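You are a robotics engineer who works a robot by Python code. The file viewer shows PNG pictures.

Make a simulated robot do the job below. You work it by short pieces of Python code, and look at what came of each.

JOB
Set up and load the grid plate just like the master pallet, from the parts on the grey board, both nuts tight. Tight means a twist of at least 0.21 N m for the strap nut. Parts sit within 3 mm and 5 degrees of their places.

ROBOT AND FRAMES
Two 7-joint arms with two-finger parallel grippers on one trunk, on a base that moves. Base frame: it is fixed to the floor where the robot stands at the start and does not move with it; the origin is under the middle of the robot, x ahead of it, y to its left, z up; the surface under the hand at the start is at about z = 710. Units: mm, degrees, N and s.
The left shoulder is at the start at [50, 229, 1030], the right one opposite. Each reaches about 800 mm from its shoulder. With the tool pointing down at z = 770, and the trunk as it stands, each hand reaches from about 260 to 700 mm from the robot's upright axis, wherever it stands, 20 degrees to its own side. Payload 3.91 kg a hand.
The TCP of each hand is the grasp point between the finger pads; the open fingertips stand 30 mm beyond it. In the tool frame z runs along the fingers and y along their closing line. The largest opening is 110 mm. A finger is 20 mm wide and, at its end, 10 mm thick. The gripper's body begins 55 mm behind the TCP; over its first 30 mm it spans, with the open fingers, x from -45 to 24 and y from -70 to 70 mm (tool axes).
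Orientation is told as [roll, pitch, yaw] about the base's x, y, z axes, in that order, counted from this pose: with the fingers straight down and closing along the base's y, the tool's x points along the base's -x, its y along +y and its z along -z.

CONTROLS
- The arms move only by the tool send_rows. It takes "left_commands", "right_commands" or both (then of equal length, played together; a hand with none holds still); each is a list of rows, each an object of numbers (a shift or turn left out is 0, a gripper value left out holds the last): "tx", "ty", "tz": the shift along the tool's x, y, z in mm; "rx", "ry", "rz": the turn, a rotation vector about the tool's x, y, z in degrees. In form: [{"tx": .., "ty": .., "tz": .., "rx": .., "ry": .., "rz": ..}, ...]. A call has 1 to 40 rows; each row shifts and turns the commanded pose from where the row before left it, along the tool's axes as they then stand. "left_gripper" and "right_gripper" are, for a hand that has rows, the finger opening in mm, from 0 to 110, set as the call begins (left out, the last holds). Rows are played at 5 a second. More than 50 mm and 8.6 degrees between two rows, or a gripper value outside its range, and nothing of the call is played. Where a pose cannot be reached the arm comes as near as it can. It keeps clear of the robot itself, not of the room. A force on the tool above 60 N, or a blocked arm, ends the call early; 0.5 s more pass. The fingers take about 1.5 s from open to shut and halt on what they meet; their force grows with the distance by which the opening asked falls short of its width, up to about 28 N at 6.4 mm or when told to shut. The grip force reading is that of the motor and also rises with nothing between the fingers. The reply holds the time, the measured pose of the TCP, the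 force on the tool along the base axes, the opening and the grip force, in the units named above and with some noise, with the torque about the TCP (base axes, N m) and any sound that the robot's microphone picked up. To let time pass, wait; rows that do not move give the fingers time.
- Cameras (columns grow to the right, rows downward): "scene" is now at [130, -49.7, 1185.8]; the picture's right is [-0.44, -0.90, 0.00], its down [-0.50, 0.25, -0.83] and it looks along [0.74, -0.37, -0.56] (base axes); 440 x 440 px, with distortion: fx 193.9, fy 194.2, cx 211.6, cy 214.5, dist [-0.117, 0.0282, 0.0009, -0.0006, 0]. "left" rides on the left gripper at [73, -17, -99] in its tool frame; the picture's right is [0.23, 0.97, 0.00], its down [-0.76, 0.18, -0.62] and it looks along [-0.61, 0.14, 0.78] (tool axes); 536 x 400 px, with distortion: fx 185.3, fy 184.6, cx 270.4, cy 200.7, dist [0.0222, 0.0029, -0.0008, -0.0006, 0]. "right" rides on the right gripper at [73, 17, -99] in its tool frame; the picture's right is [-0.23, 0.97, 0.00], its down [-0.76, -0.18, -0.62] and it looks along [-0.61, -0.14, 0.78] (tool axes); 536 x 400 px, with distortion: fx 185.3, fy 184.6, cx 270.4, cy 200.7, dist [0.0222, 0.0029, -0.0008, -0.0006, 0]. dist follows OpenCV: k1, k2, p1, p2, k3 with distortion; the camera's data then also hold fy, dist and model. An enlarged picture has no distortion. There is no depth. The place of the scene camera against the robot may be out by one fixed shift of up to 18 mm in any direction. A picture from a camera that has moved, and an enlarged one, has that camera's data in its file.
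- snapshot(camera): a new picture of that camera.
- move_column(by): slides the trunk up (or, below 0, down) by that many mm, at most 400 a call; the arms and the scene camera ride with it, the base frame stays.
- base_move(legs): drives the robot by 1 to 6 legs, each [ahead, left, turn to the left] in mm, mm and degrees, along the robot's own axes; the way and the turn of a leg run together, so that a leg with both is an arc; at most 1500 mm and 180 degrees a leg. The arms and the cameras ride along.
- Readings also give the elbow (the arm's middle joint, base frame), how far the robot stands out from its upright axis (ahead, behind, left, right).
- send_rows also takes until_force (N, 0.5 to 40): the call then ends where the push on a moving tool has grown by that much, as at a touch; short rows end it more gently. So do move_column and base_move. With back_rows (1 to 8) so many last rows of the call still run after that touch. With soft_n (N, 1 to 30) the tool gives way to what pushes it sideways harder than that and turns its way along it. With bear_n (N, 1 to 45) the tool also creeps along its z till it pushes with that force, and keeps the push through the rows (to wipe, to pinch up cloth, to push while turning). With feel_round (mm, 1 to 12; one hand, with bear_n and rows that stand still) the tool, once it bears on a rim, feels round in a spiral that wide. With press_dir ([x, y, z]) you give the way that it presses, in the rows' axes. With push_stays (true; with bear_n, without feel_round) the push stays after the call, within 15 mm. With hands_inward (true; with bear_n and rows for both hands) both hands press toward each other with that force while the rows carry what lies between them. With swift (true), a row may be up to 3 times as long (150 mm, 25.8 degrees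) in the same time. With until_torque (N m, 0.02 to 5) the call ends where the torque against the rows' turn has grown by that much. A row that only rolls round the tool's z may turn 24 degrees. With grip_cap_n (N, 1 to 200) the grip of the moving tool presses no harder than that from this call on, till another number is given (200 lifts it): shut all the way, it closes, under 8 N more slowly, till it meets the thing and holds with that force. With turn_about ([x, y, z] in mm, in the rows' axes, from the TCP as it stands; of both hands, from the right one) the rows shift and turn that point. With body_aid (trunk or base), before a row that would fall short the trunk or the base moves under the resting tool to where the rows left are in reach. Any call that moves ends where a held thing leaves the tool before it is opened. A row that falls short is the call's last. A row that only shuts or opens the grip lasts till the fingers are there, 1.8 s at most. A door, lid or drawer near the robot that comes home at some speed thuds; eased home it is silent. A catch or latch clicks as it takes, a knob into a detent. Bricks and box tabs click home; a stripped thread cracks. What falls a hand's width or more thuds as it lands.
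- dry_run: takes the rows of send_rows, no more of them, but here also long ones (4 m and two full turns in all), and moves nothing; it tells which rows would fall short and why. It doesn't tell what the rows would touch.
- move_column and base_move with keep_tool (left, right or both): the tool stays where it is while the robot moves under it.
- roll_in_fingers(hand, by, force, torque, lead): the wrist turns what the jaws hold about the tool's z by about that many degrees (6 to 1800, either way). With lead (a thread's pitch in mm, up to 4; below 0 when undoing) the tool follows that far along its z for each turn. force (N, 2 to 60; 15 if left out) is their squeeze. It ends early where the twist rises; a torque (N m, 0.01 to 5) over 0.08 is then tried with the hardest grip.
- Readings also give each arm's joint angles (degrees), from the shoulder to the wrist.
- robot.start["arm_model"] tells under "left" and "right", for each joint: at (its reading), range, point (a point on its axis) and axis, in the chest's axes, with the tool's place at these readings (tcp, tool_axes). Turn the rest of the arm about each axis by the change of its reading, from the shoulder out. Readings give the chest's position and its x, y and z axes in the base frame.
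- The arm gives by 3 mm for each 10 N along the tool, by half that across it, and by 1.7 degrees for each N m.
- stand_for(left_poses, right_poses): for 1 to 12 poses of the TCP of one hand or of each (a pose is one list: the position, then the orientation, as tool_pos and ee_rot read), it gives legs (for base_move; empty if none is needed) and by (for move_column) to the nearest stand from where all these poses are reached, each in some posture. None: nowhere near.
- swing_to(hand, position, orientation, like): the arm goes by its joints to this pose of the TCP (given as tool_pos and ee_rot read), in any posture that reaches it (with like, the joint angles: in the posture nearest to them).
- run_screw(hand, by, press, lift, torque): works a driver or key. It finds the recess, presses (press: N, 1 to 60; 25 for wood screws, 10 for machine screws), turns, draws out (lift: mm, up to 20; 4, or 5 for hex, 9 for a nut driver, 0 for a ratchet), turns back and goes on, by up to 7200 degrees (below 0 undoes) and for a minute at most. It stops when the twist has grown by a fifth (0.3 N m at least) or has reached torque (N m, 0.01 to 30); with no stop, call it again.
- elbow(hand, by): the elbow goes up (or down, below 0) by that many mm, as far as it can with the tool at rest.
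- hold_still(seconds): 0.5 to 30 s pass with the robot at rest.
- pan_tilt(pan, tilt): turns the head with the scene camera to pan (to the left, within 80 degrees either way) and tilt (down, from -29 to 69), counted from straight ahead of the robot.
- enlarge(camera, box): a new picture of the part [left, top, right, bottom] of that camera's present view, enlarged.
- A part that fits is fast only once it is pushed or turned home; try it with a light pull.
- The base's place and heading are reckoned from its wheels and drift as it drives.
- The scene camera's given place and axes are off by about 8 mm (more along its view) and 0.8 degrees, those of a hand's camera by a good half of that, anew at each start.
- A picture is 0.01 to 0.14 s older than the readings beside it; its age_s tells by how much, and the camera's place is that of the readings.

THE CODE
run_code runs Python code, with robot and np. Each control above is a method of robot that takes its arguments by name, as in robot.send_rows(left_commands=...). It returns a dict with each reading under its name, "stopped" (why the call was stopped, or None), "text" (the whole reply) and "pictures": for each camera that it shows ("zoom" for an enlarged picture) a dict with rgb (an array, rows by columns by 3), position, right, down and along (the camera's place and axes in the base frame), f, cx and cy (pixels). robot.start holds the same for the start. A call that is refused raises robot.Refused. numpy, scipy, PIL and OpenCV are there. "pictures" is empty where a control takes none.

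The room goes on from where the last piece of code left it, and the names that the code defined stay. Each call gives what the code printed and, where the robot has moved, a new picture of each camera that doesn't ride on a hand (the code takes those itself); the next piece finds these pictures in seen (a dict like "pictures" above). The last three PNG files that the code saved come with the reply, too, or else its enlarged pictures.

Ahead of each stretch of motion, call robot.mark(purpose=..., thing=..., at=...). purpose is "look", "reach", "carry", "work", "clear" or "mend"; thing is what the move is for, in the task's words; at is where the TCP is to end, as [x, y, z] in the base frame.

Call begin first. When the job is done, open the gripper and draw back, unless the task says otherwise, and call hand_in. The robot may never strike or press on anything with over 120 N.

Request:
begin()

```text
The code runs in /workdir/runs/start0.
clock: 0.0
left_tool_pos: [481.8, 7.8, 995.4]
left_ee_rot: [0.0, 0.0, 0.0]
left_force: [-0.6, -0.4, -0.4]
left_wrist_torque: [0.01, 0.0, 0.0]
left_opening: 110.3
left_finger_force: 0.0
left_joint angles: [102.6, 10.3, -79.0, 74.9, -81.1, 105.8, -112.9]
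left_elbow: [351.1, 265.2, 1102.6]
right_tool_pos: [326.4, -352.9, 1065.7]
right_ee_rot: [0.0, 0.0, -0.1]
right_force: [-0.2, 0.0, 0.9]
right_wrist_torque: [0.02, -0.01, -0.03]
right_opening: 110.0
right_finger_force: 0.0
right_joint angles: [-1.3, 118.7, 28.0, 111.2, -53.1, 101.0, -147.4]
right_elbow: [71.9, -496.3, 1189.2]
trunk travel left (down, up): [-250.0, 253.0]
robot x, y, heading: [-2.7, -4.1, -0.2]
stands out: [525.0, 295.0, 330.0, 570.0]
chest position: [0.7, -0.2, 1030.2]
chest axes: [[1.0, 0.0, 0.0], [0.0, 1.0, 0.0], [0.0, 0.0, 1.0]]
head pan, tilt: [-26.3, 34.0]
at 0 s; pictures: scene
```

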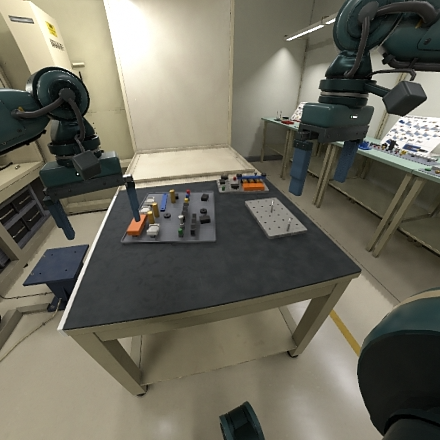

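```python
import numpy as np, cv2
from PIL import Image
print(robot.start.keys())
print(robot.start['arm_model'])
def save(p,name,scale=1):
    im=Image.fromarray(p['rgb'].astype(np.uint8))
    if scale!=1: im=im.resize((int(im.width*scale),int(im.height*scale)),Image.LANCZOS)
    im.save(name)
z=robot.enlarge(camera='scene',box=[115,165,225,255]); zb=z['pictures']['zoom']
print({k:v for k,v in zb.items() if k!='rgb'}, zb['rgb'].shape)
save(zb,'board.png',2)
z=robot.enlarge(camera='scene',box=[210,160,280,205]); zm=z['pictures']['zoom']
save(zm,'master.png',2)
z=robot.enlarge(camera='scene',box=[240,185,315,245]); zg=z['pictures']['zoom']
save(zg,'grid.png',2)
```

```text
dict_keys(['stopped', 'text', 'clock', 'left_tool_pos', 'left_ee_rot', 'left_force', 'left_wrist_torque', 'left_opening', 'left_finger_force', 'left_joint angles', 'left_elbow', 'right_tool_pos', 'right_ee_rot', 'right_force', 'right_wrist_torque', 'right_opening', 'right_finger_force', 'right_joint angles', 'right_elbow', 'trunk travel left (down, up)', 'robot x, y, heading', 'stands out', 'chest position', 'chest axes', 'head pan, tilt', 'pictures', 'arm_model'])
{'left': {'at': [102.63, 10.25, -79.04, 74.9, -81.06, 105.79, -112.9], 'range': [[-66.0, 170.0], [-23.0, 147.0], [-147.0, 147.0], [2.0, 144.0], [-164.0, 164.0], [-115.0, 115.0], [-172.0, 172.0]], 'point': [[50.0, 164.6, 0.0], [50.0, 229.0, 0.0], [139.3, 245.6, 20.0], [350.2, 264.8, 71.2], [404.1, 188.2, 100.3], [480.5, 7.4, 155.8], [480.5, 7.4, 100.8]], 'axis': [[0.0, -1.0, 0.0], [-0.2187, 0.0, 0.9758], [-0.9602, -0.178, -0.2152], [0.2477, -0.1871, -0.9506], [-0.3746, 0.8864, -0.2721], [0.9211, 0.3892, -0.0001], [0.0001, -0.0001, 1.0]], 'slides': [False, False, False, False, False, False, False], 'tcp': [480.5, 7.4, -34.2], 'tool_axes': [[-1.0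, -0.0001, 0.0001], [-0.0001, 1.0, 0.0001], [-0.0001, 0.0001, -1.0]]}, 'right': {'at': [-1.34, 118.72, 28.01, 111.22, -53.1, 101.0, -147.42], 'range': [[-66.0, 170.0], [-23.0, 147.0], [-147.0, 147.0], [2.0, 144.0], [-164.0, 164.0], [-115.0, 115.0], [-172.0, 172.0]], 'point': [[50.0, -164.6, 0.0], [50.0, -229.0, 0.0], [51.0, -310.6, 44.7], [71.3, -496.4, 156.7], [157.4, -460.4, 186.8], [326.3, -352.7, 225.8], [326.3, -352.7, 170.8]], 'axis': [[0.0, -1.0, 0.0], [-0.9997, 0.0, 0.0233], [0.0112, -0.877, 0.4803], [-0.4515, 0.4242, 0.785], [0.8277, 0.5278, 0.1908], [-0.5377, 0.8432, 0.0], [0.0001, 0.0, -1.0]], 'slides': [False, False, False, False, False, False, False], 'tcp': [326.3, -352.7, 35.8], 'tool_axes': [[-1.0, 0.0009, -0.0001], [0.0009, 1.0, 0.0], [0.0001, 0.0, -1.0]]}}
{'position': array([ 130. ,  -49.7, 1185.8]), 'right': array([-0.4425, -0.8968,  0.    ]), 'down': array([-0.501 ,  0.2472, -0.8294]), 'along': array([ 0.7437, -0.367 , -0.5587]), 'f': 750.5, 'cx': 387.4, 'cy': 238.6, 'age_s': 0.124} (440, 440, 3)
at 0 s; pictures: board.png, master.png, grid.png
```

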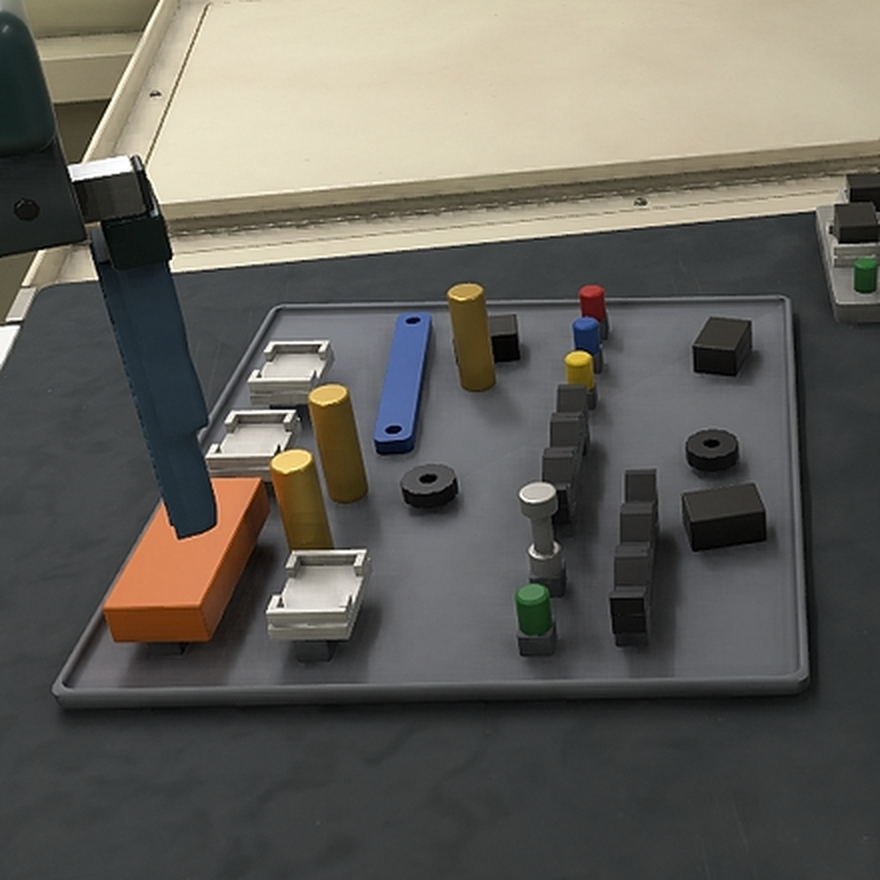

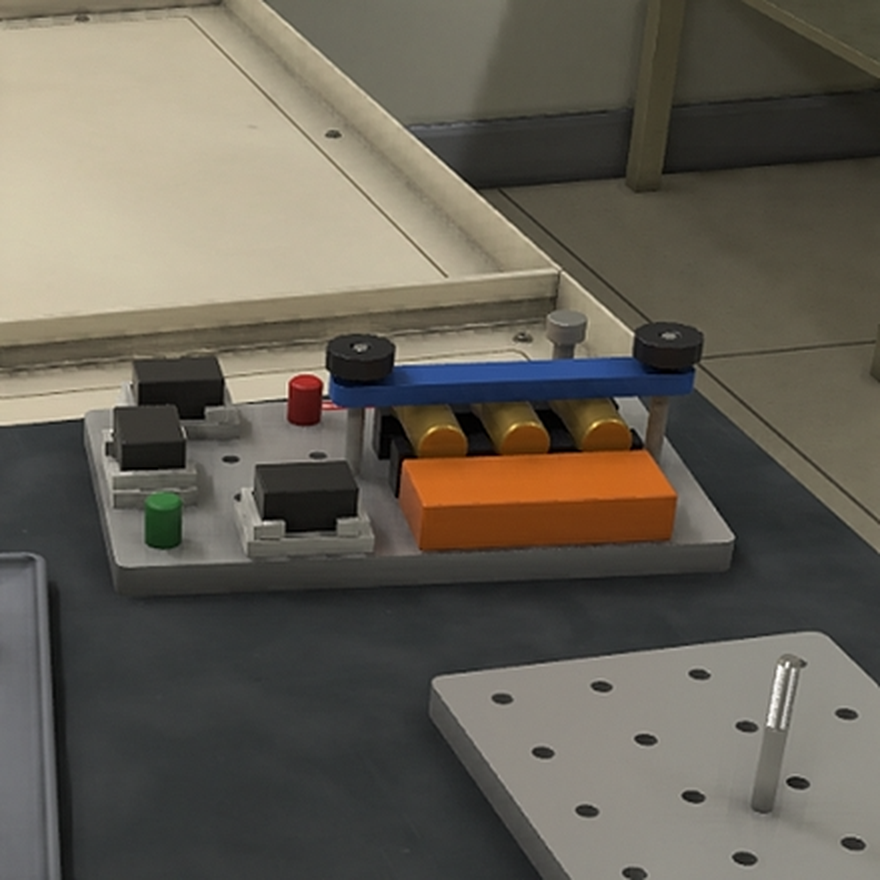

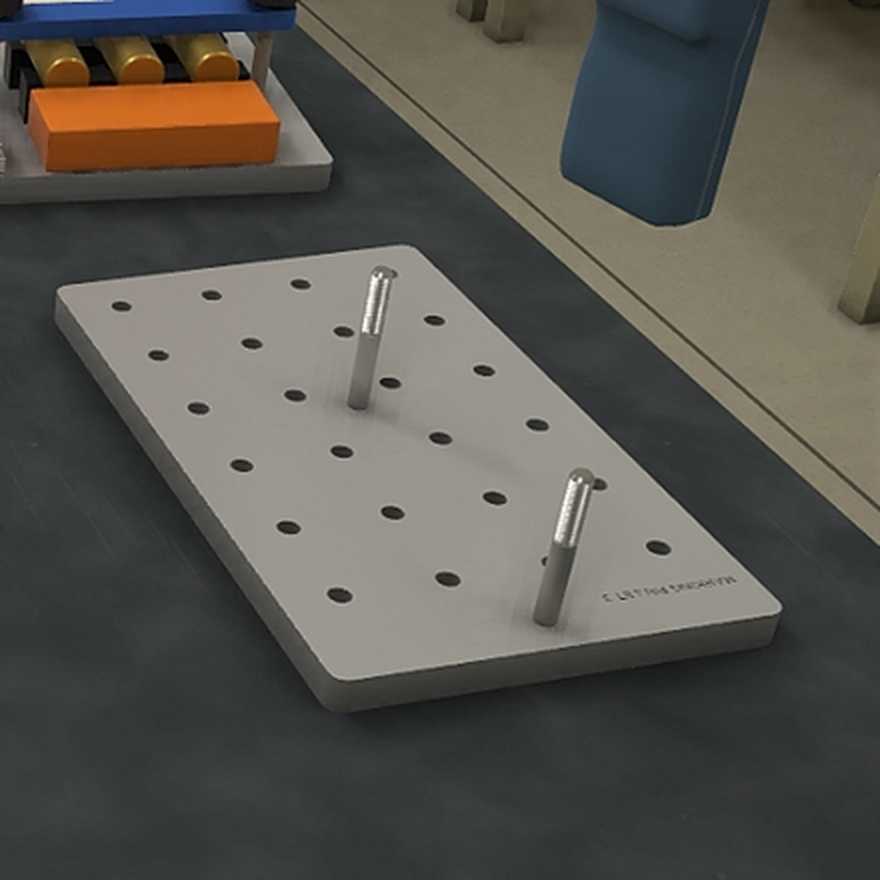

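```python
z=robot.enlarge(camera='scene',box=[214,168,246,200]); save(z['pictures']['zoom'],'a.png',2)
z=robot.enlarge(camera='scene',box=[236,165,272,201]); save(z['pictures']['zoom'],'b.png',2)
z=robot.enlarge(camera='scene',box=[280,218,310,245]); save(z['pictures']['zoom'],'c.png',2)
```

```text
at 0 s; pictures: a.png, b.png, c.png
```

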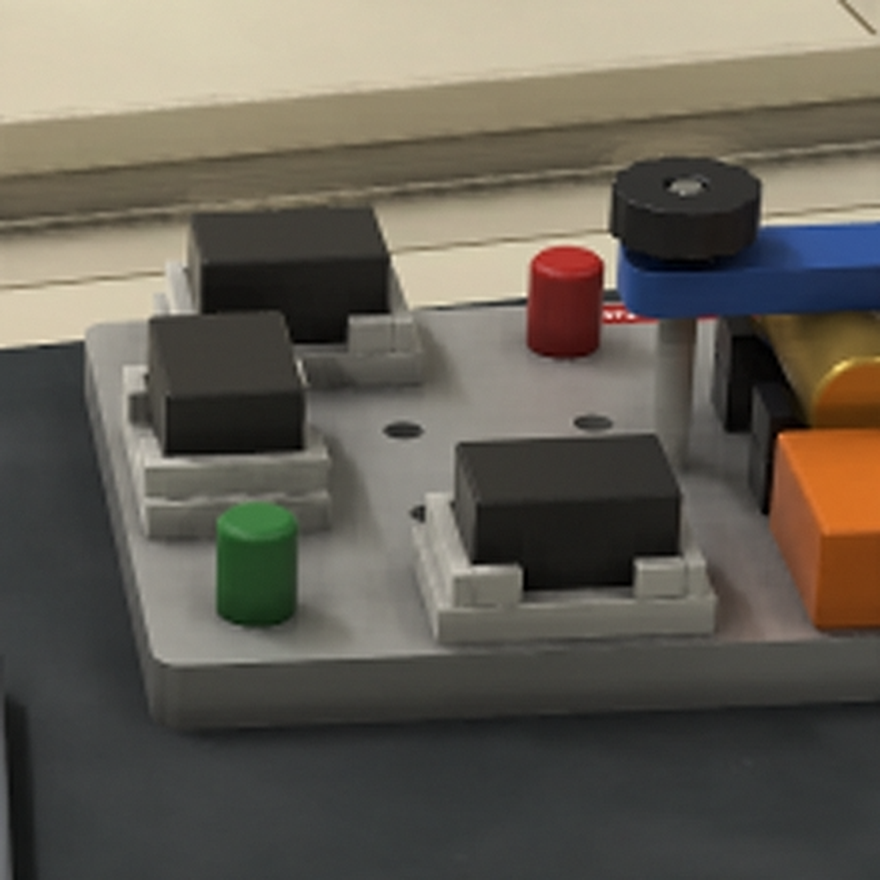

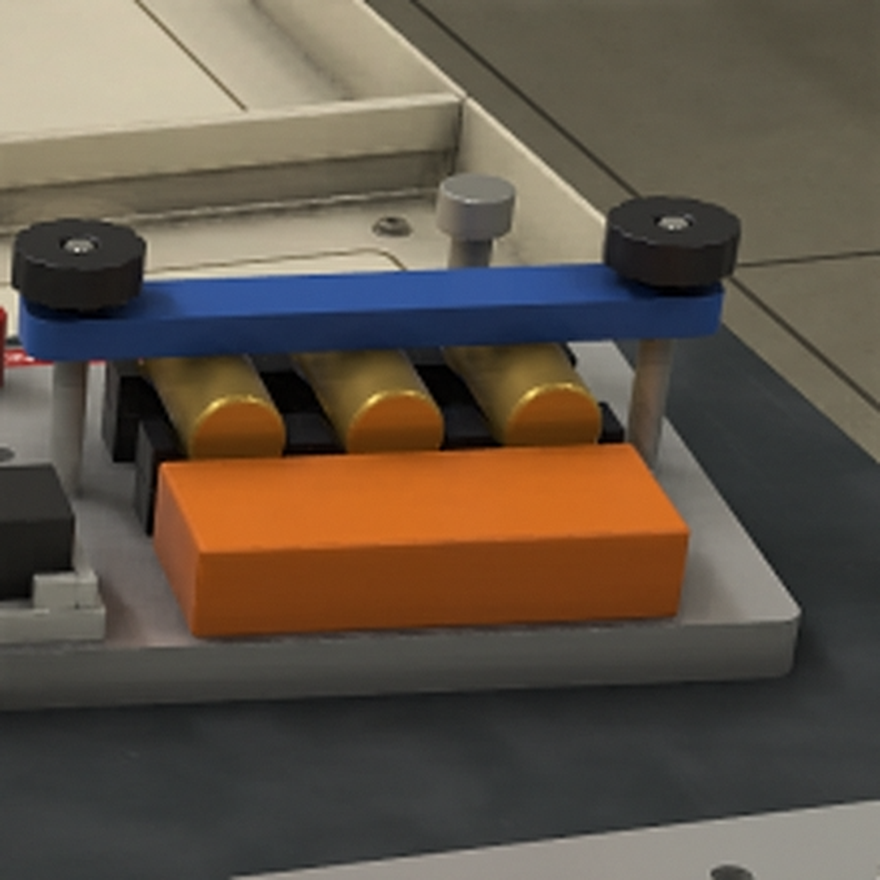

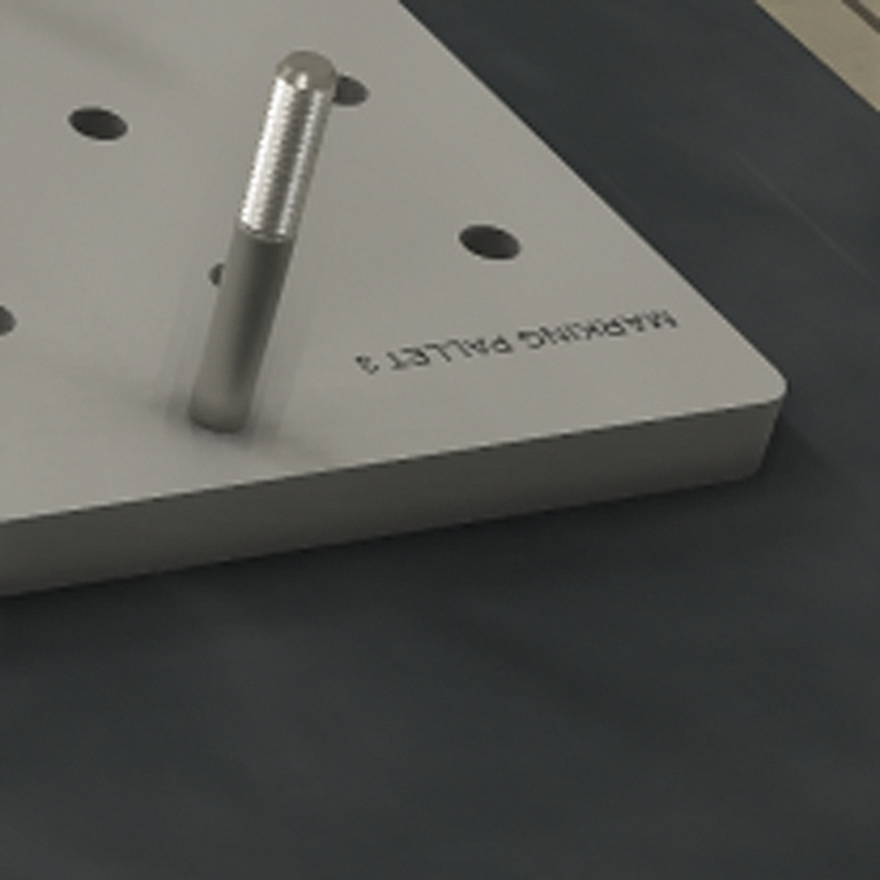

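```python
l=robot.snapshot(camera='left')['pictures']['left']; r=robot.snapshot(camera='right')['pictures']['right']
save(l,'a.png',2); save(r,'b.png',2)
for p in (l,r): print({k:v for k,v in p.items() if k!='rgb'})
```

```text
{'position': array([ 407.4,   -8.9, 1094.5]), 'right': array([-2.281e-01,  9.736e-01, -6.000e-04]), 'down': array([0.7613, 0.1787, 0.6232]), 'along': array([ 0.6068,  0.1416, -0.7821]), 'f': 185.3, 'cx': 270.4, 'cy': 200.7, 'fy': 184.6, 'dist': array([ 0.0222,  0.0029, -0.0008, -0.0006,  0.    ]), 'model': 'radial', 'age_s': 0.103}
{'position': array([ 254.2, -336.3, 1165.3]), 'right': array([0.228 , 0.9736, 0.0022]), 'down': array([ 0.7601, -0.1795,  0.6245]), 'along': array([ 0.6084, -0.1407, -0.781 ]), 'f': 185.3, 'cx': 270.4, 'cy': 200.7, 'fy': 184.6, 'dist': array([ 0.0222,  0.0029, -0.0008, -0.0006,  0.    ]), 'model': 'radial', 'age_s': 0.13}
at 0 s; pictures: a.png, b.png
```

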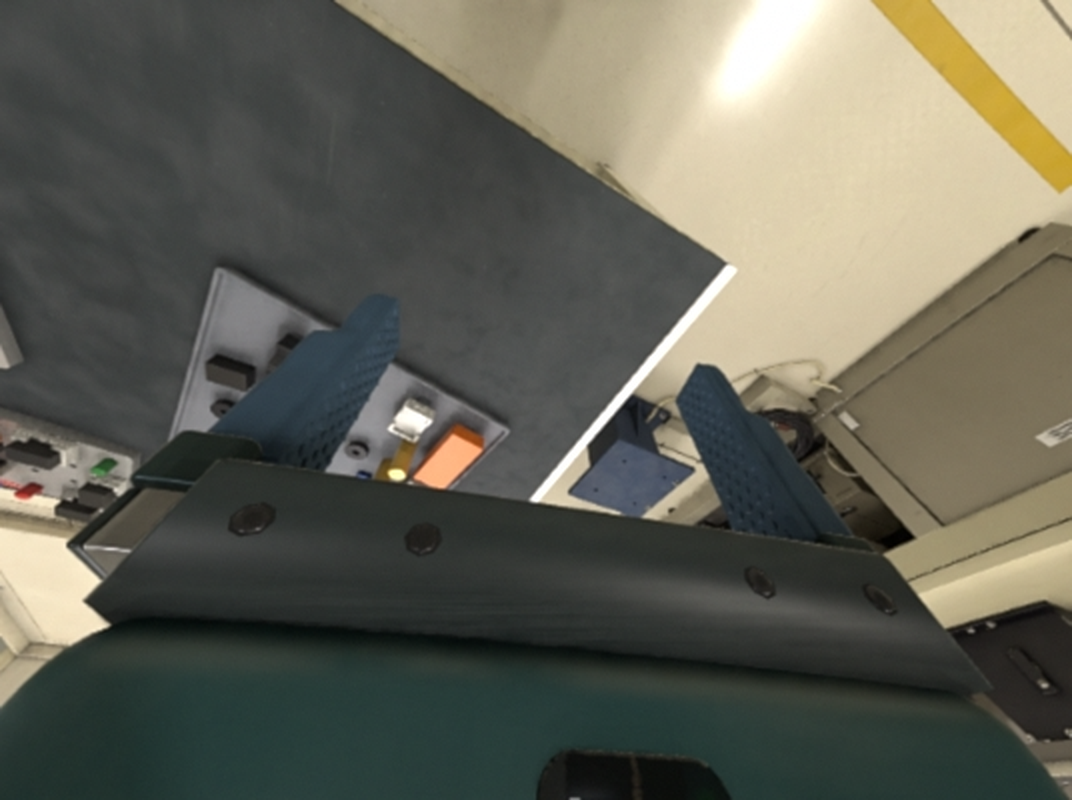

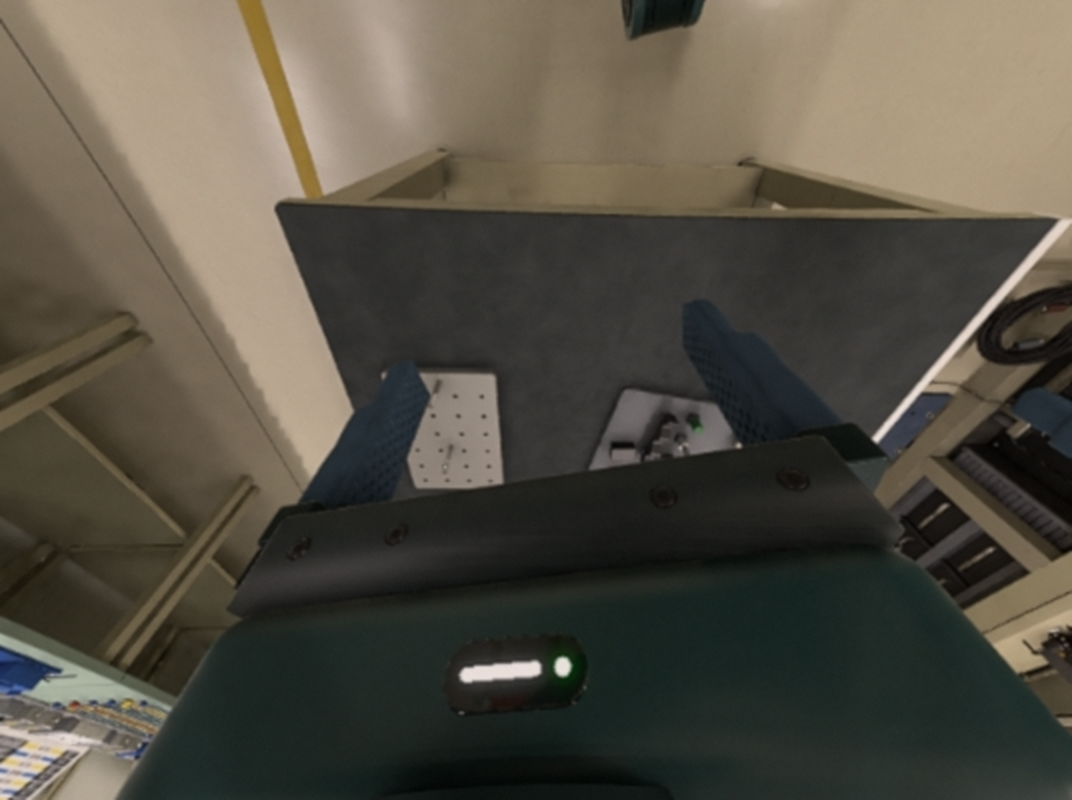

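```python
from scipy.spatial.transform import Rotation as Rot
from scipy.optimize import least_squares
np.set_printoptions(suppress=True,precision=1,linewidth=160)
def Kd(p):
    K=np.array([[p['f'],0,p['cx']],[0,p.get('fy',p['f']),p['cy']],[0,0,1.]])
    d=np.array(p['dist'],float) if 'dist' in p else np.zeros(5)
    return K,d
def Rc(p): return np.array([p['right'],p['down'],p['along']],float).T
def ray(p,u,v):
    K,d=Kd(p)
    x=cv2.undistortPointsIter(np.array([[[u,v]]],float),K,d,None,None,(cv2.TERM_CRITERIA_COUNT|cv2.TERM_CRITERIA_EPS,100,1e-9))[0,0]
    r=Rc(p)@np.array([x[0],x[1],1]); return r/np.linalg.norm(r)
def hit(p,u,v,z,s=1):
    if s!=1: u=(u+.5)/s-.5; v=(v+.5)/s-.5
    r=ray(p,u,v); o=np.array(p['position'],float); return o+r*(z-o[2])/r[2]
def proj(p,X):
    X=np.atleast_2d(np.array(X,float)); K,d=Kd(p)
    Xc=(X-np.array(p['position']))@Rc(p)
    return cv2.projectPoints(Xc.reshape(-1,1,3),np.zeros(3),np.zeros(3),K,d)[0].reshape(-1,2)
s0=robot.start['pictures']['scene']
print({k:v for k,v in s0.items() if k!='rgb'})
for n,uv in dict(tl=(62,330),tr=(361,270),far=(118,190)).items(): print(n,hit(s0,*uv,710))
print('board');
for uv in [(55,690),(808,680),(790,298),(275,305)]: print(hit(zb,*uv,718,2))
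print('master')
for uv in [(112,566),(738,540),(85,410)]: print(hit(zm,*uv,722,2))
print('grid')
for uv in [(330,682),(787,608),(412,243),(55,288)]: print(hit(zg,*uv,722,2))
H=[[(340,595),(448,579),(553,562),(658,547)],[(288,527),(392,513),(494,498),(596,484)],[(241,465),(342,451),(441,438),(537,425)],[(198,408),(295,395),(390,383),(483,371)],[(158,355),(252,343),(344,331),(434,320)],[(121,306),(211,295),(300,284),(388,274)]]
for row in H: print([hit(zg,*uv,722,2)[:2] for uv in row])
print('studs',hit(zg,546,620,722,2),hit(zg,358,404,722,2))
```

```text
{'position': array([ 130. ,  -49.7, 1185.8]), 'right': array([-0.4, -0.9,  0. ]), 'down': array([-0.5,  0.2, -0.8]), 'along': array([ 0.7, -0.4, -0.6]), 'f': 193.9, 'cx': 211.6, 'cy': 214.5, 'fy': 194.2, 'dist': array([-0.1,  0. ,  0. , -0. ,  0. ]), 'model': 'radial', 'age_s': 0.124}
tl [471.6 191.6 710. ]
tr [ 258.7 -656.4  710. ]
far [1215.8   -0.8  710. ]
board
[742.6  18.3 718. ]
[ 595.  -296.1  718. ]
[ 944.  -462.5  718. ]
[1088.1 -147.2  718. ]
master
[ 916.  -480.6  722. ]
[ 818.2 -733.4  722. ]
[1063.7 -544.9  722. ]
grid
[ 523.4 -480.7  722. ]
[ 484.6 -647.3  722. ]
[ 741.4 -711.   722. ]
[ 778.3 -546.7  722. ]
[array([ 558.2, -514.5]), array([ 548.6, -554.4]), array([ 539.7, -594.5]), array([ 529.7, -634.7])]
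[array([ 597.6, -524.1]), array([ 587.7, -563.7]), array([ 578.3, -603.9]), array([ 568.3, -644.3])]
[array([ 636.7, -533.8]), array([ 627.2, -574.2]), array([ 617.3, -614.1]), array([ 607.8, -653.7])]
[array([ 675.5, -543.6]), array([ 666.1, -583.7]), array([ 656.4, -623.4]), array([ 646.8, -663.1])]
[array([ 714.5, -553.3]), array([ 705.1, -593.6]), array([ 695.8, -633.7]), array([ 686.1, -673.3])]
[array([ 753.3, -563.1]), array([ 744. , -602.8]), array([ 734.6, -642.9]), array([ 724.6, -682.6])]
studs [ 516.3 -568.3  722. ] [ 650.  -601.7  722. ]
at 0 s; pictures: none, as the robot has not moved
```

```python
z=robot.enlarge(camera='scene',box=[60,250,380,440]); zu=z['pictures']['zoom']; save(zu,'a.png',2)
z=robot.enlarge(camera='scene',box=[0,130,200,330]); save(z['pictures']['zoom'],'b.png',2)
z=robot.enlarge(camera='scene',box=[240,110,440,310]); save(z['pictures']['zoom'],'c.png',2)
print(hit(s0,140,392,0),hit(s0,295,355,0),hit(s0,240,420,100))
```

```text
[484.6 161.5   0. ] [ 272.4 -630.6    0. ] [ 184.4 -206.3  100. ]
at 0 s; pictures: a.png, b.png, c.png
```

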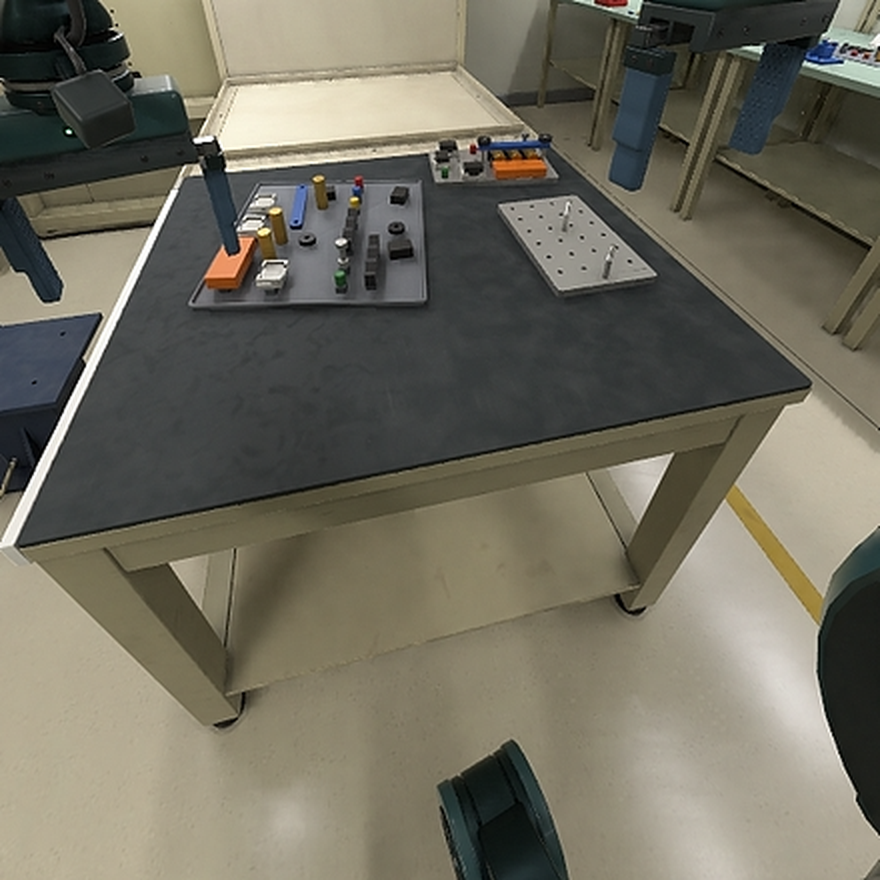

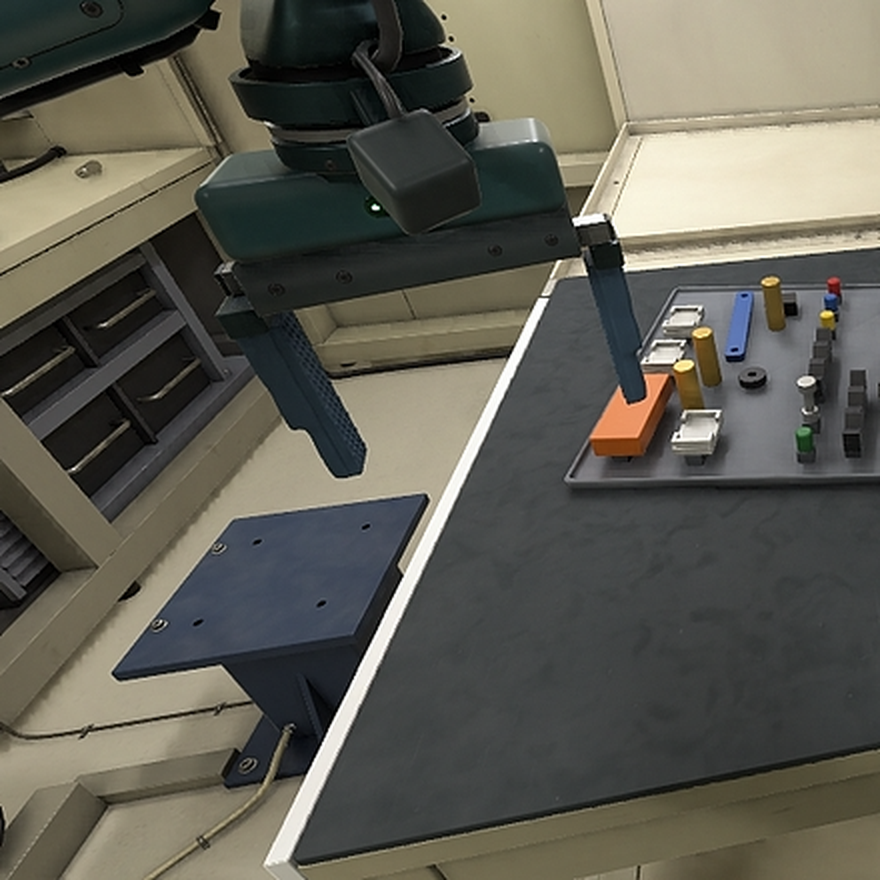

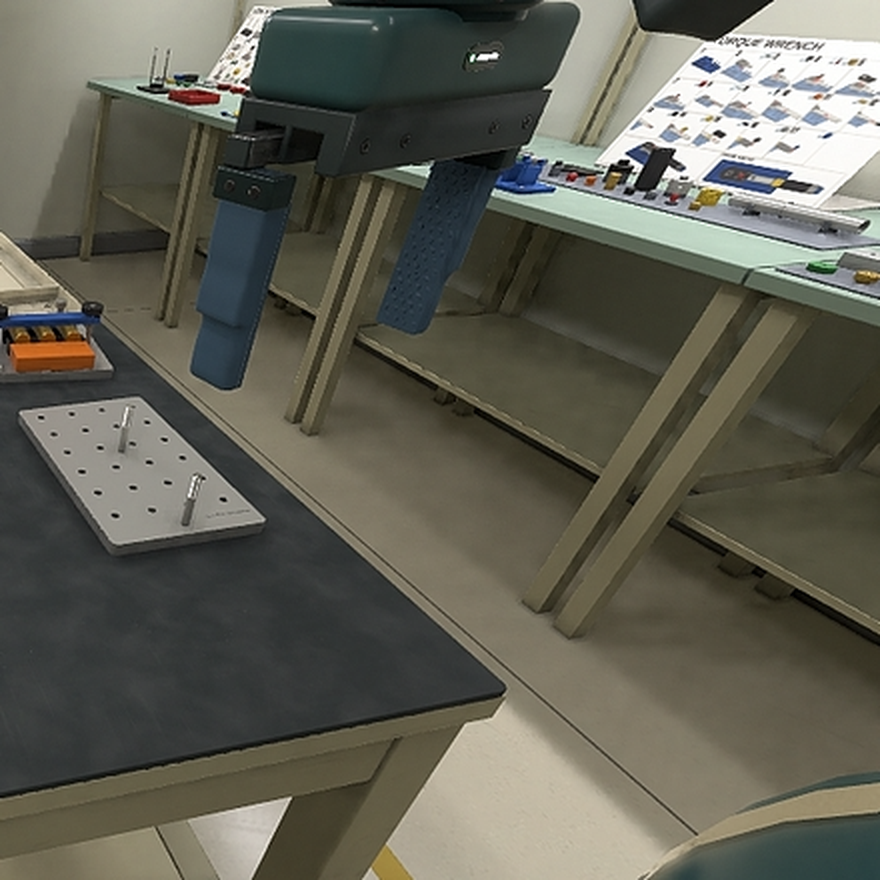

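```python
def tri(obs):
    A=np.zeros((3,3));b=np.zeros(3);L=[]
    for o in obs:
        p,u,v=o[:3]; s=o[3] if len(o)>3 else 1
        u=(u+.5)/s-.5; v=(v+.5)/s-.5
        d=ray(p,u,v); M=np.eye(3)-np.outer(d,d); c=np.array(p['position'],float); A+=M;b+=M@c;L.append((M,c))
    X=np.linalg.solve(A,b); return X,[round(float(np.linalg.norm(M@(X-c))),1) for M,c in L]
print(tri([(zg,330,682,2),(r,497,373,2)]))
print(tri([(zb,808,680,2),(r,625,389,2),(l,217,268,2)]))
print(tri([(zb,55,690,2),(l,510,430,2)]))
print(tri([(zu,812,385,2),(r,277,204,2)]))
print(tri([(zu,15,545,2),(r,1058,219,2),(l,727,265,2)]))
z=robot.enlarge(camera='right',box=[185,170,275,260]); zr1=z['pictures']['zoom']; save(zr1,'a.png',2)
z=robot.enlarge(camera='left',box=[0,190,90,280]); zl1=z['pictures']['zoom']; save(zl1,'b.png',2)
z=robot.enlarge(camera='left',box=[160,160,260,260]); zl2=z['pictures']['zoom']; save(zl2,'c.png',2)
```

```text
(array([ 511.7, -460.4,  744.7]), [6.1, 6.1])
(array([ 603.4, -292.7,  718.2]), [8.0, 4.7, 3.8])
(array([799.2,  28.8, 674.3]), [4.1, 4.1])
(array([ 263.5, -631. ,  722.9]), [11.7, 11.7])
(array([494.1, 207.9, 690.6]), [7.5, 5.2, 6.2])
at 0 s; pictures: a.png, b.png, c.png
```

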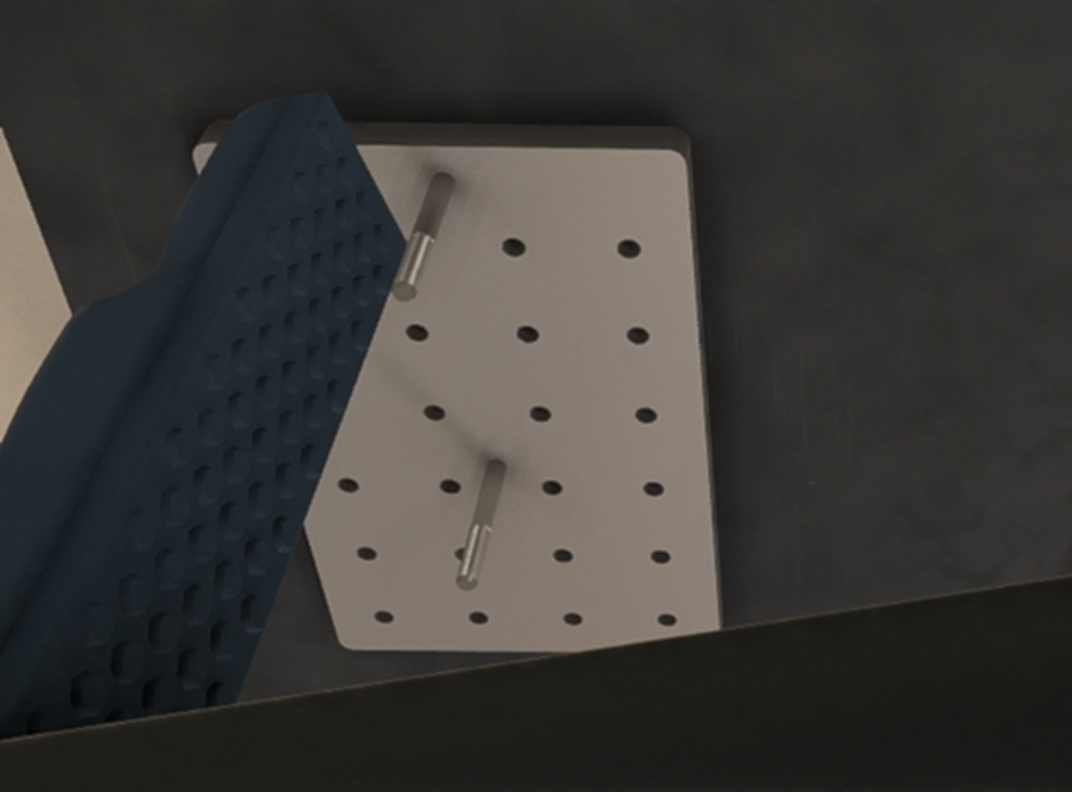

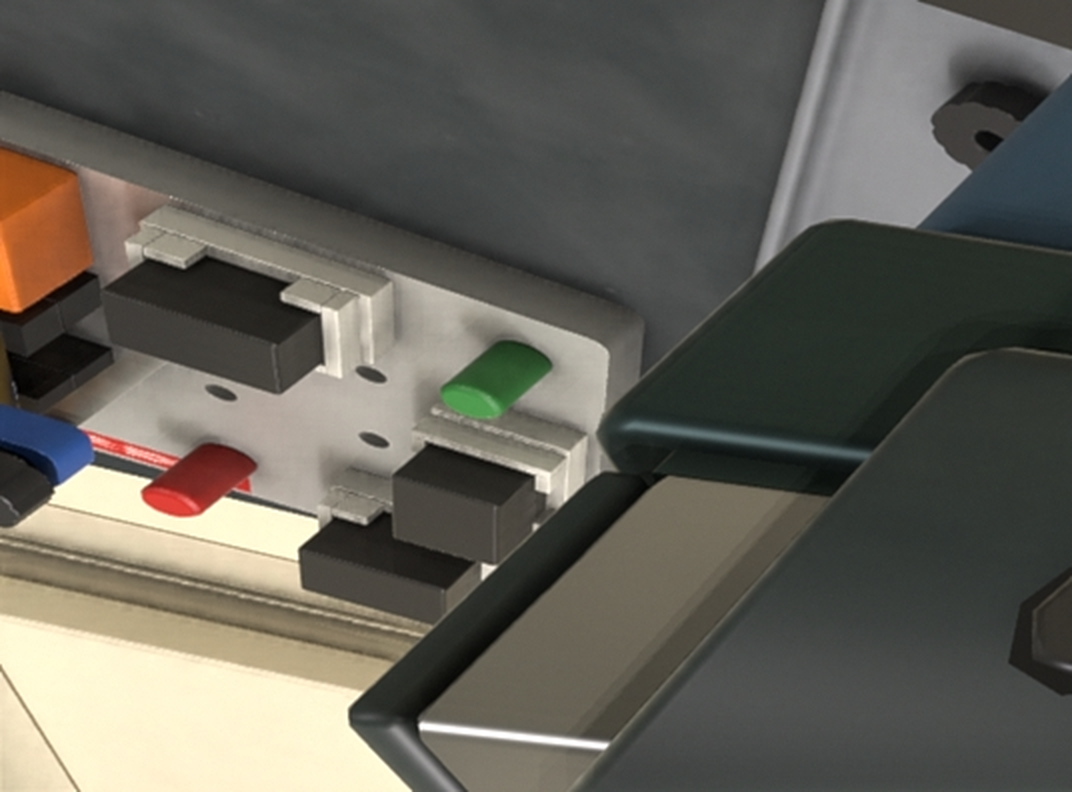

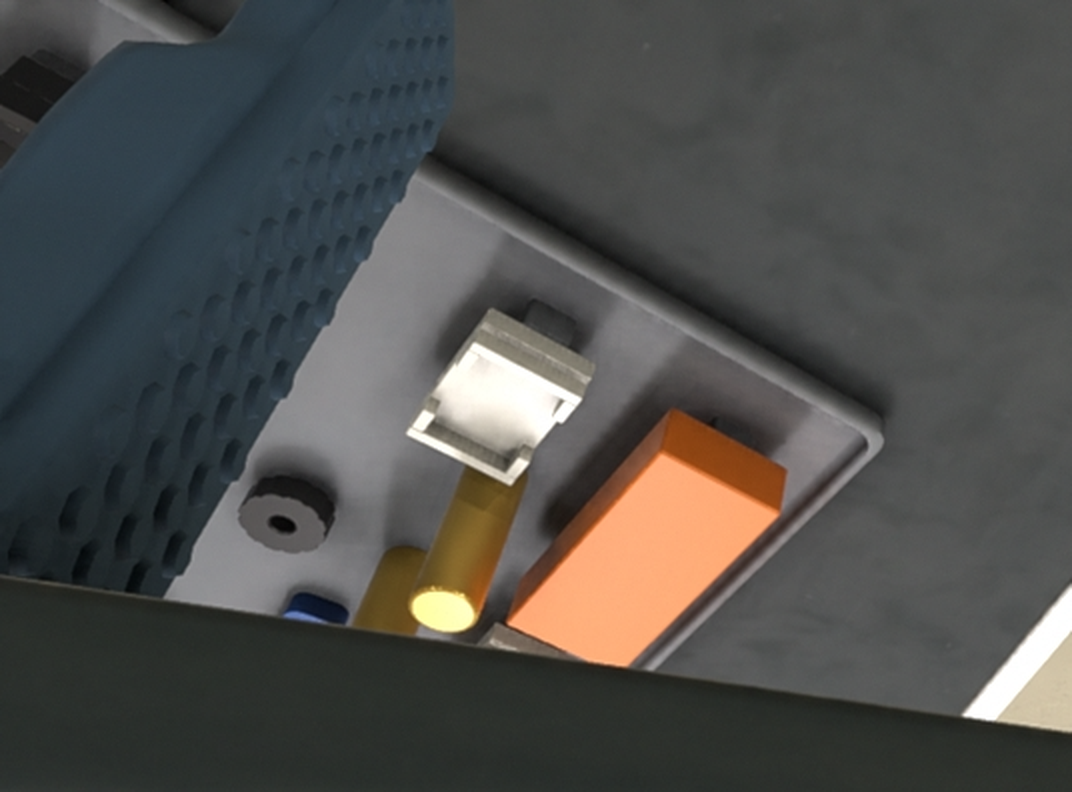

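```python
zs={}
for n,b in dict(a=[135,180,175,220],b=[168,180,220,220],c=[118,208,168,248]).items():
    zs[n]=robot.enlarge(camera='scene',box=b)['pictures']['zoom']; save(zs[n],n+'.png',2)
th=np.radians(-14.1); TA=np.array([np.cos(th),np.sin(th)]); TB=np.array([-np.sin(th),np.cos(th)])
P0=dict(nest1=(318,590,745),nest2=(255,437,745),nest3=(291,364,745),orange=(188,540,750),bar1=(292,463,775),bar2=(328,396,775),bar3=(465,293,775),strap=(404,374,724),nut1=(429,478,726),nut2=(712,443,726),blk1=(722,498,734),blk2=(724,332,734),blk3=(490,326,734),red=(592,292,748),green=(533,594,748),jack=(537,493,775),v1=(634,535,750),v2=(565,440,750))
for n,(u,v,z_) in P0.items():
    X=hit(zb,u,v,z_,2); print(n,X,'ab',round(X[:2]@TA),round(X[:2]@TB))
```

```text
nest1 [ 727.2 -103.2  745. ] ab 730 77
nest2 [ 878.6 -101.4  745. ] ab 877 116
nest3 [ 951.8 -135.4  745. ] ab 956 101
orange [788.4 -54.  750. ] ab 778 140
bar1 [ 794.9 -109.9  775. ] ab 798 87
bar2 [ 852.2 -140.3  775. ] ab 861 72
bar3 [ 936.8 -240.4  775. ] ab 967 -5
strap [ 947.7 -199.1  724. ] ab 968 38
nut1 [ 825.8 -181.4  726. ] ab 845 25
nut2 [ 789.6 -335.1  726. ] ab 847 -133
blk1 [ 726.7 -312.7  734. ] ab 781 -126
blk2 [ 892.9 -390.2  734. ] ab 961 -161
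blk3 [ 965.8 -260.5  734. ] ab 1000 -17
red [ 955.2 -326.2  748. ] ab 1006 -84
green [ 675.6 -192.4  748. ] ab 702 -22
jack [ 715.9 -210.6  775. ] ab 746 -30
v1 [ 695.6 -251.3  750. ] ab 736 -74
v2 [ 793.  -250.3  750. ] ab 830 -50
at 0 s; pictures: a.png, b.png, c.png
```

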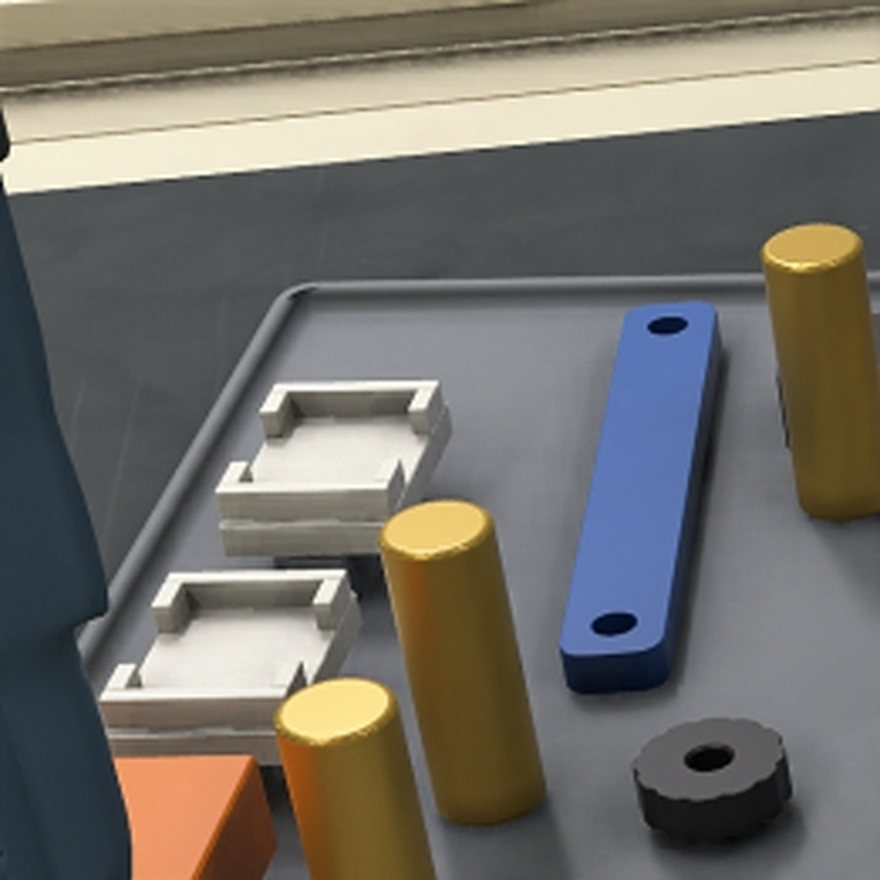

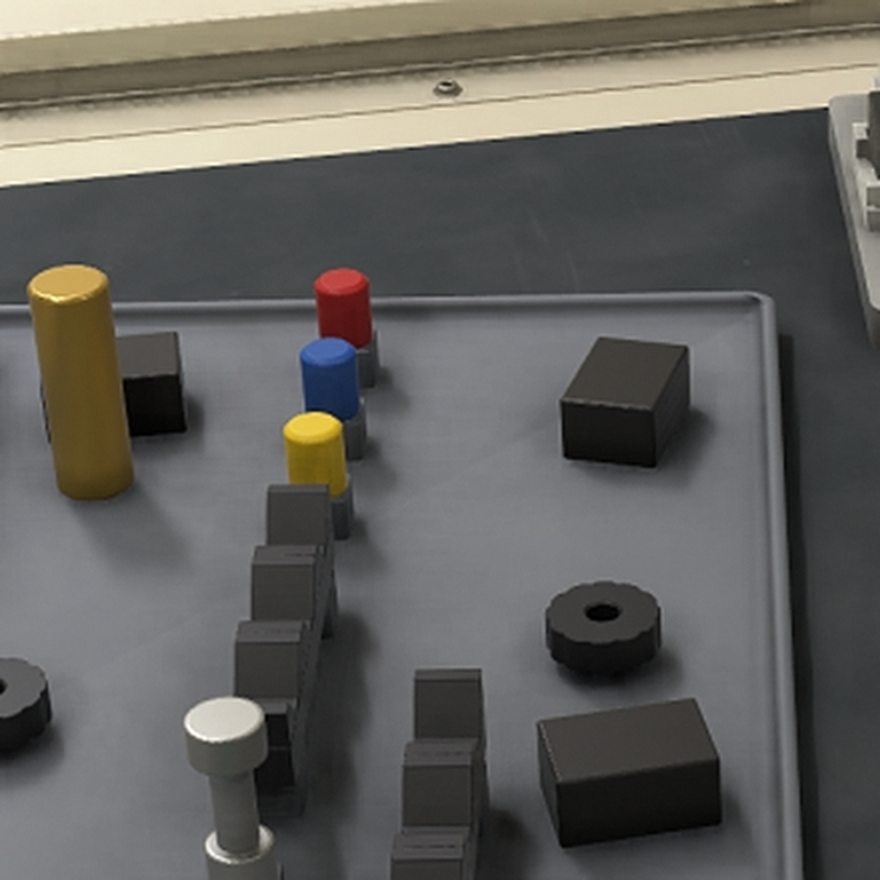

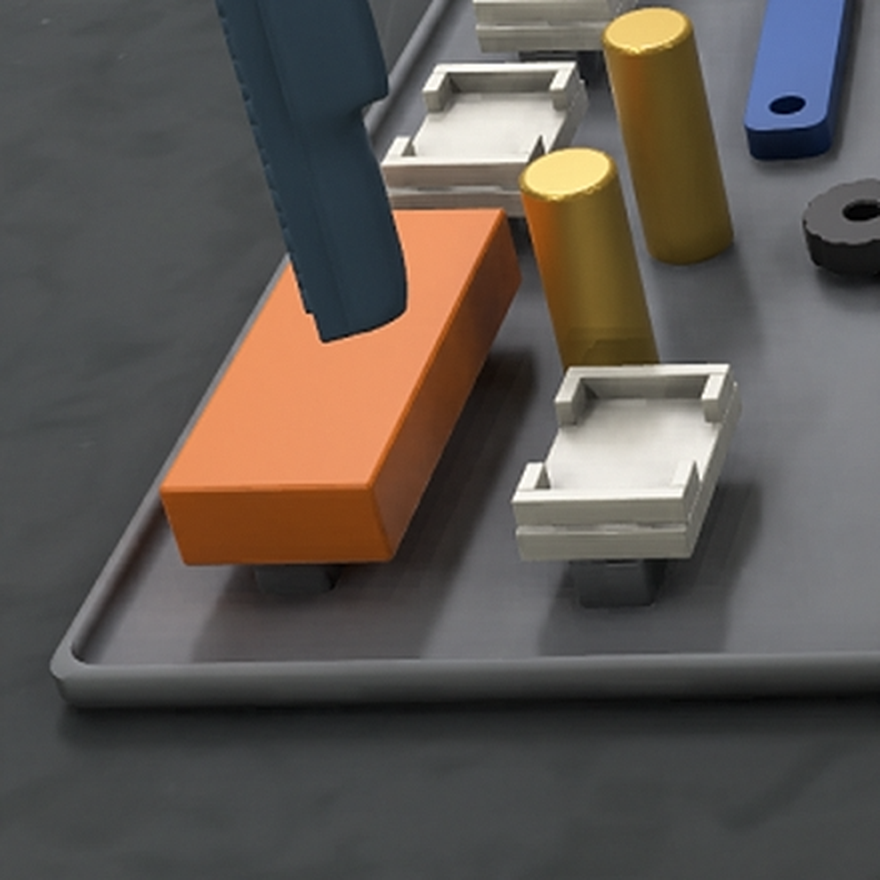

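```python
PP={n:hit(zb,u,v,z_,2) for n,(u,v,z_) in P0.items()}
PP['g00']=np.array([555,-510,740.]);PP['g53']=np.array([720,-675,740.]);PP['g50']=np.array([750,-560,740.]);PP['g03']=np.array([527,-630,740.])
def q(names,hand,rot=(0,0,-25),dz=25):
    poses=[[float(PP[n][0]),float(PP[n][1]),770.]+list(rot) for n in names]
    try:
        r=robot.stand_for(**{hand+'_poses':poses})
        print(names,hand,rot,'->',r if not isinstance(r,dict) else r.get('text'))
    except Exception as e: print(names,hand,'ERR',e)
for hand in ('left','right'):
    for names in (['nest1'],['nest3'],['red'],['blk3'],['g00','g53','g50','g03'],['nest3','red','blk3','g00','g53']):
        q(names,hand)
```

```text
['nest1'] left (0, 0, -25) -> legs: [[75.0, 0.0, 0.0], [0.0, 0.0, -60.0]]
by: 0.0
['nest3'] left (0, 0, -25) -> legs: None
by: None
['red'] left (0, 0, -25) -> legs: [[600.0, -1050.0, 0.0], [0.0, 0.0, -15.0]]
by: 0.0
['blk3'] left (0, 0, -25) -> legs: None
by: None
['g00', 'g53', 'g50', 'g03'] left (0, 0, -25) -> legs: [[300.0, -975.0, 0.0]]
by: 100.0
['nest3', 'red', 'blk3', 'g00', 'g53'] left (0, 0, -25) -> legs: None
by: None
['nest1'] right (0, 0, -25) -> legs: [[150.0, 150.0, 0.0], [0.0, 0.0, 15.0]]
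by: 0.0
['nest3'] right (0, 0, -25) -> legs: [[675.0, 525.0, 0.0]]
by: 0.0
['red'] right (0, 0, -25) -> legs: None
by: None
['blk3'] right (0, 0, -25) -> legs: None
by: None
['g00', 'g53', 'g50', 'g03'] right (0, 0, -25) -> legs: [[0.0, -450.0, 0.0], [0.0, 0.0, 60.0]]
by: 0.0
['nest3', 'red', 'blk3', 'g00', 'g53'] right (0, 0, -25) -> legs: None
by: None
at 0 s; pictures: scene
```

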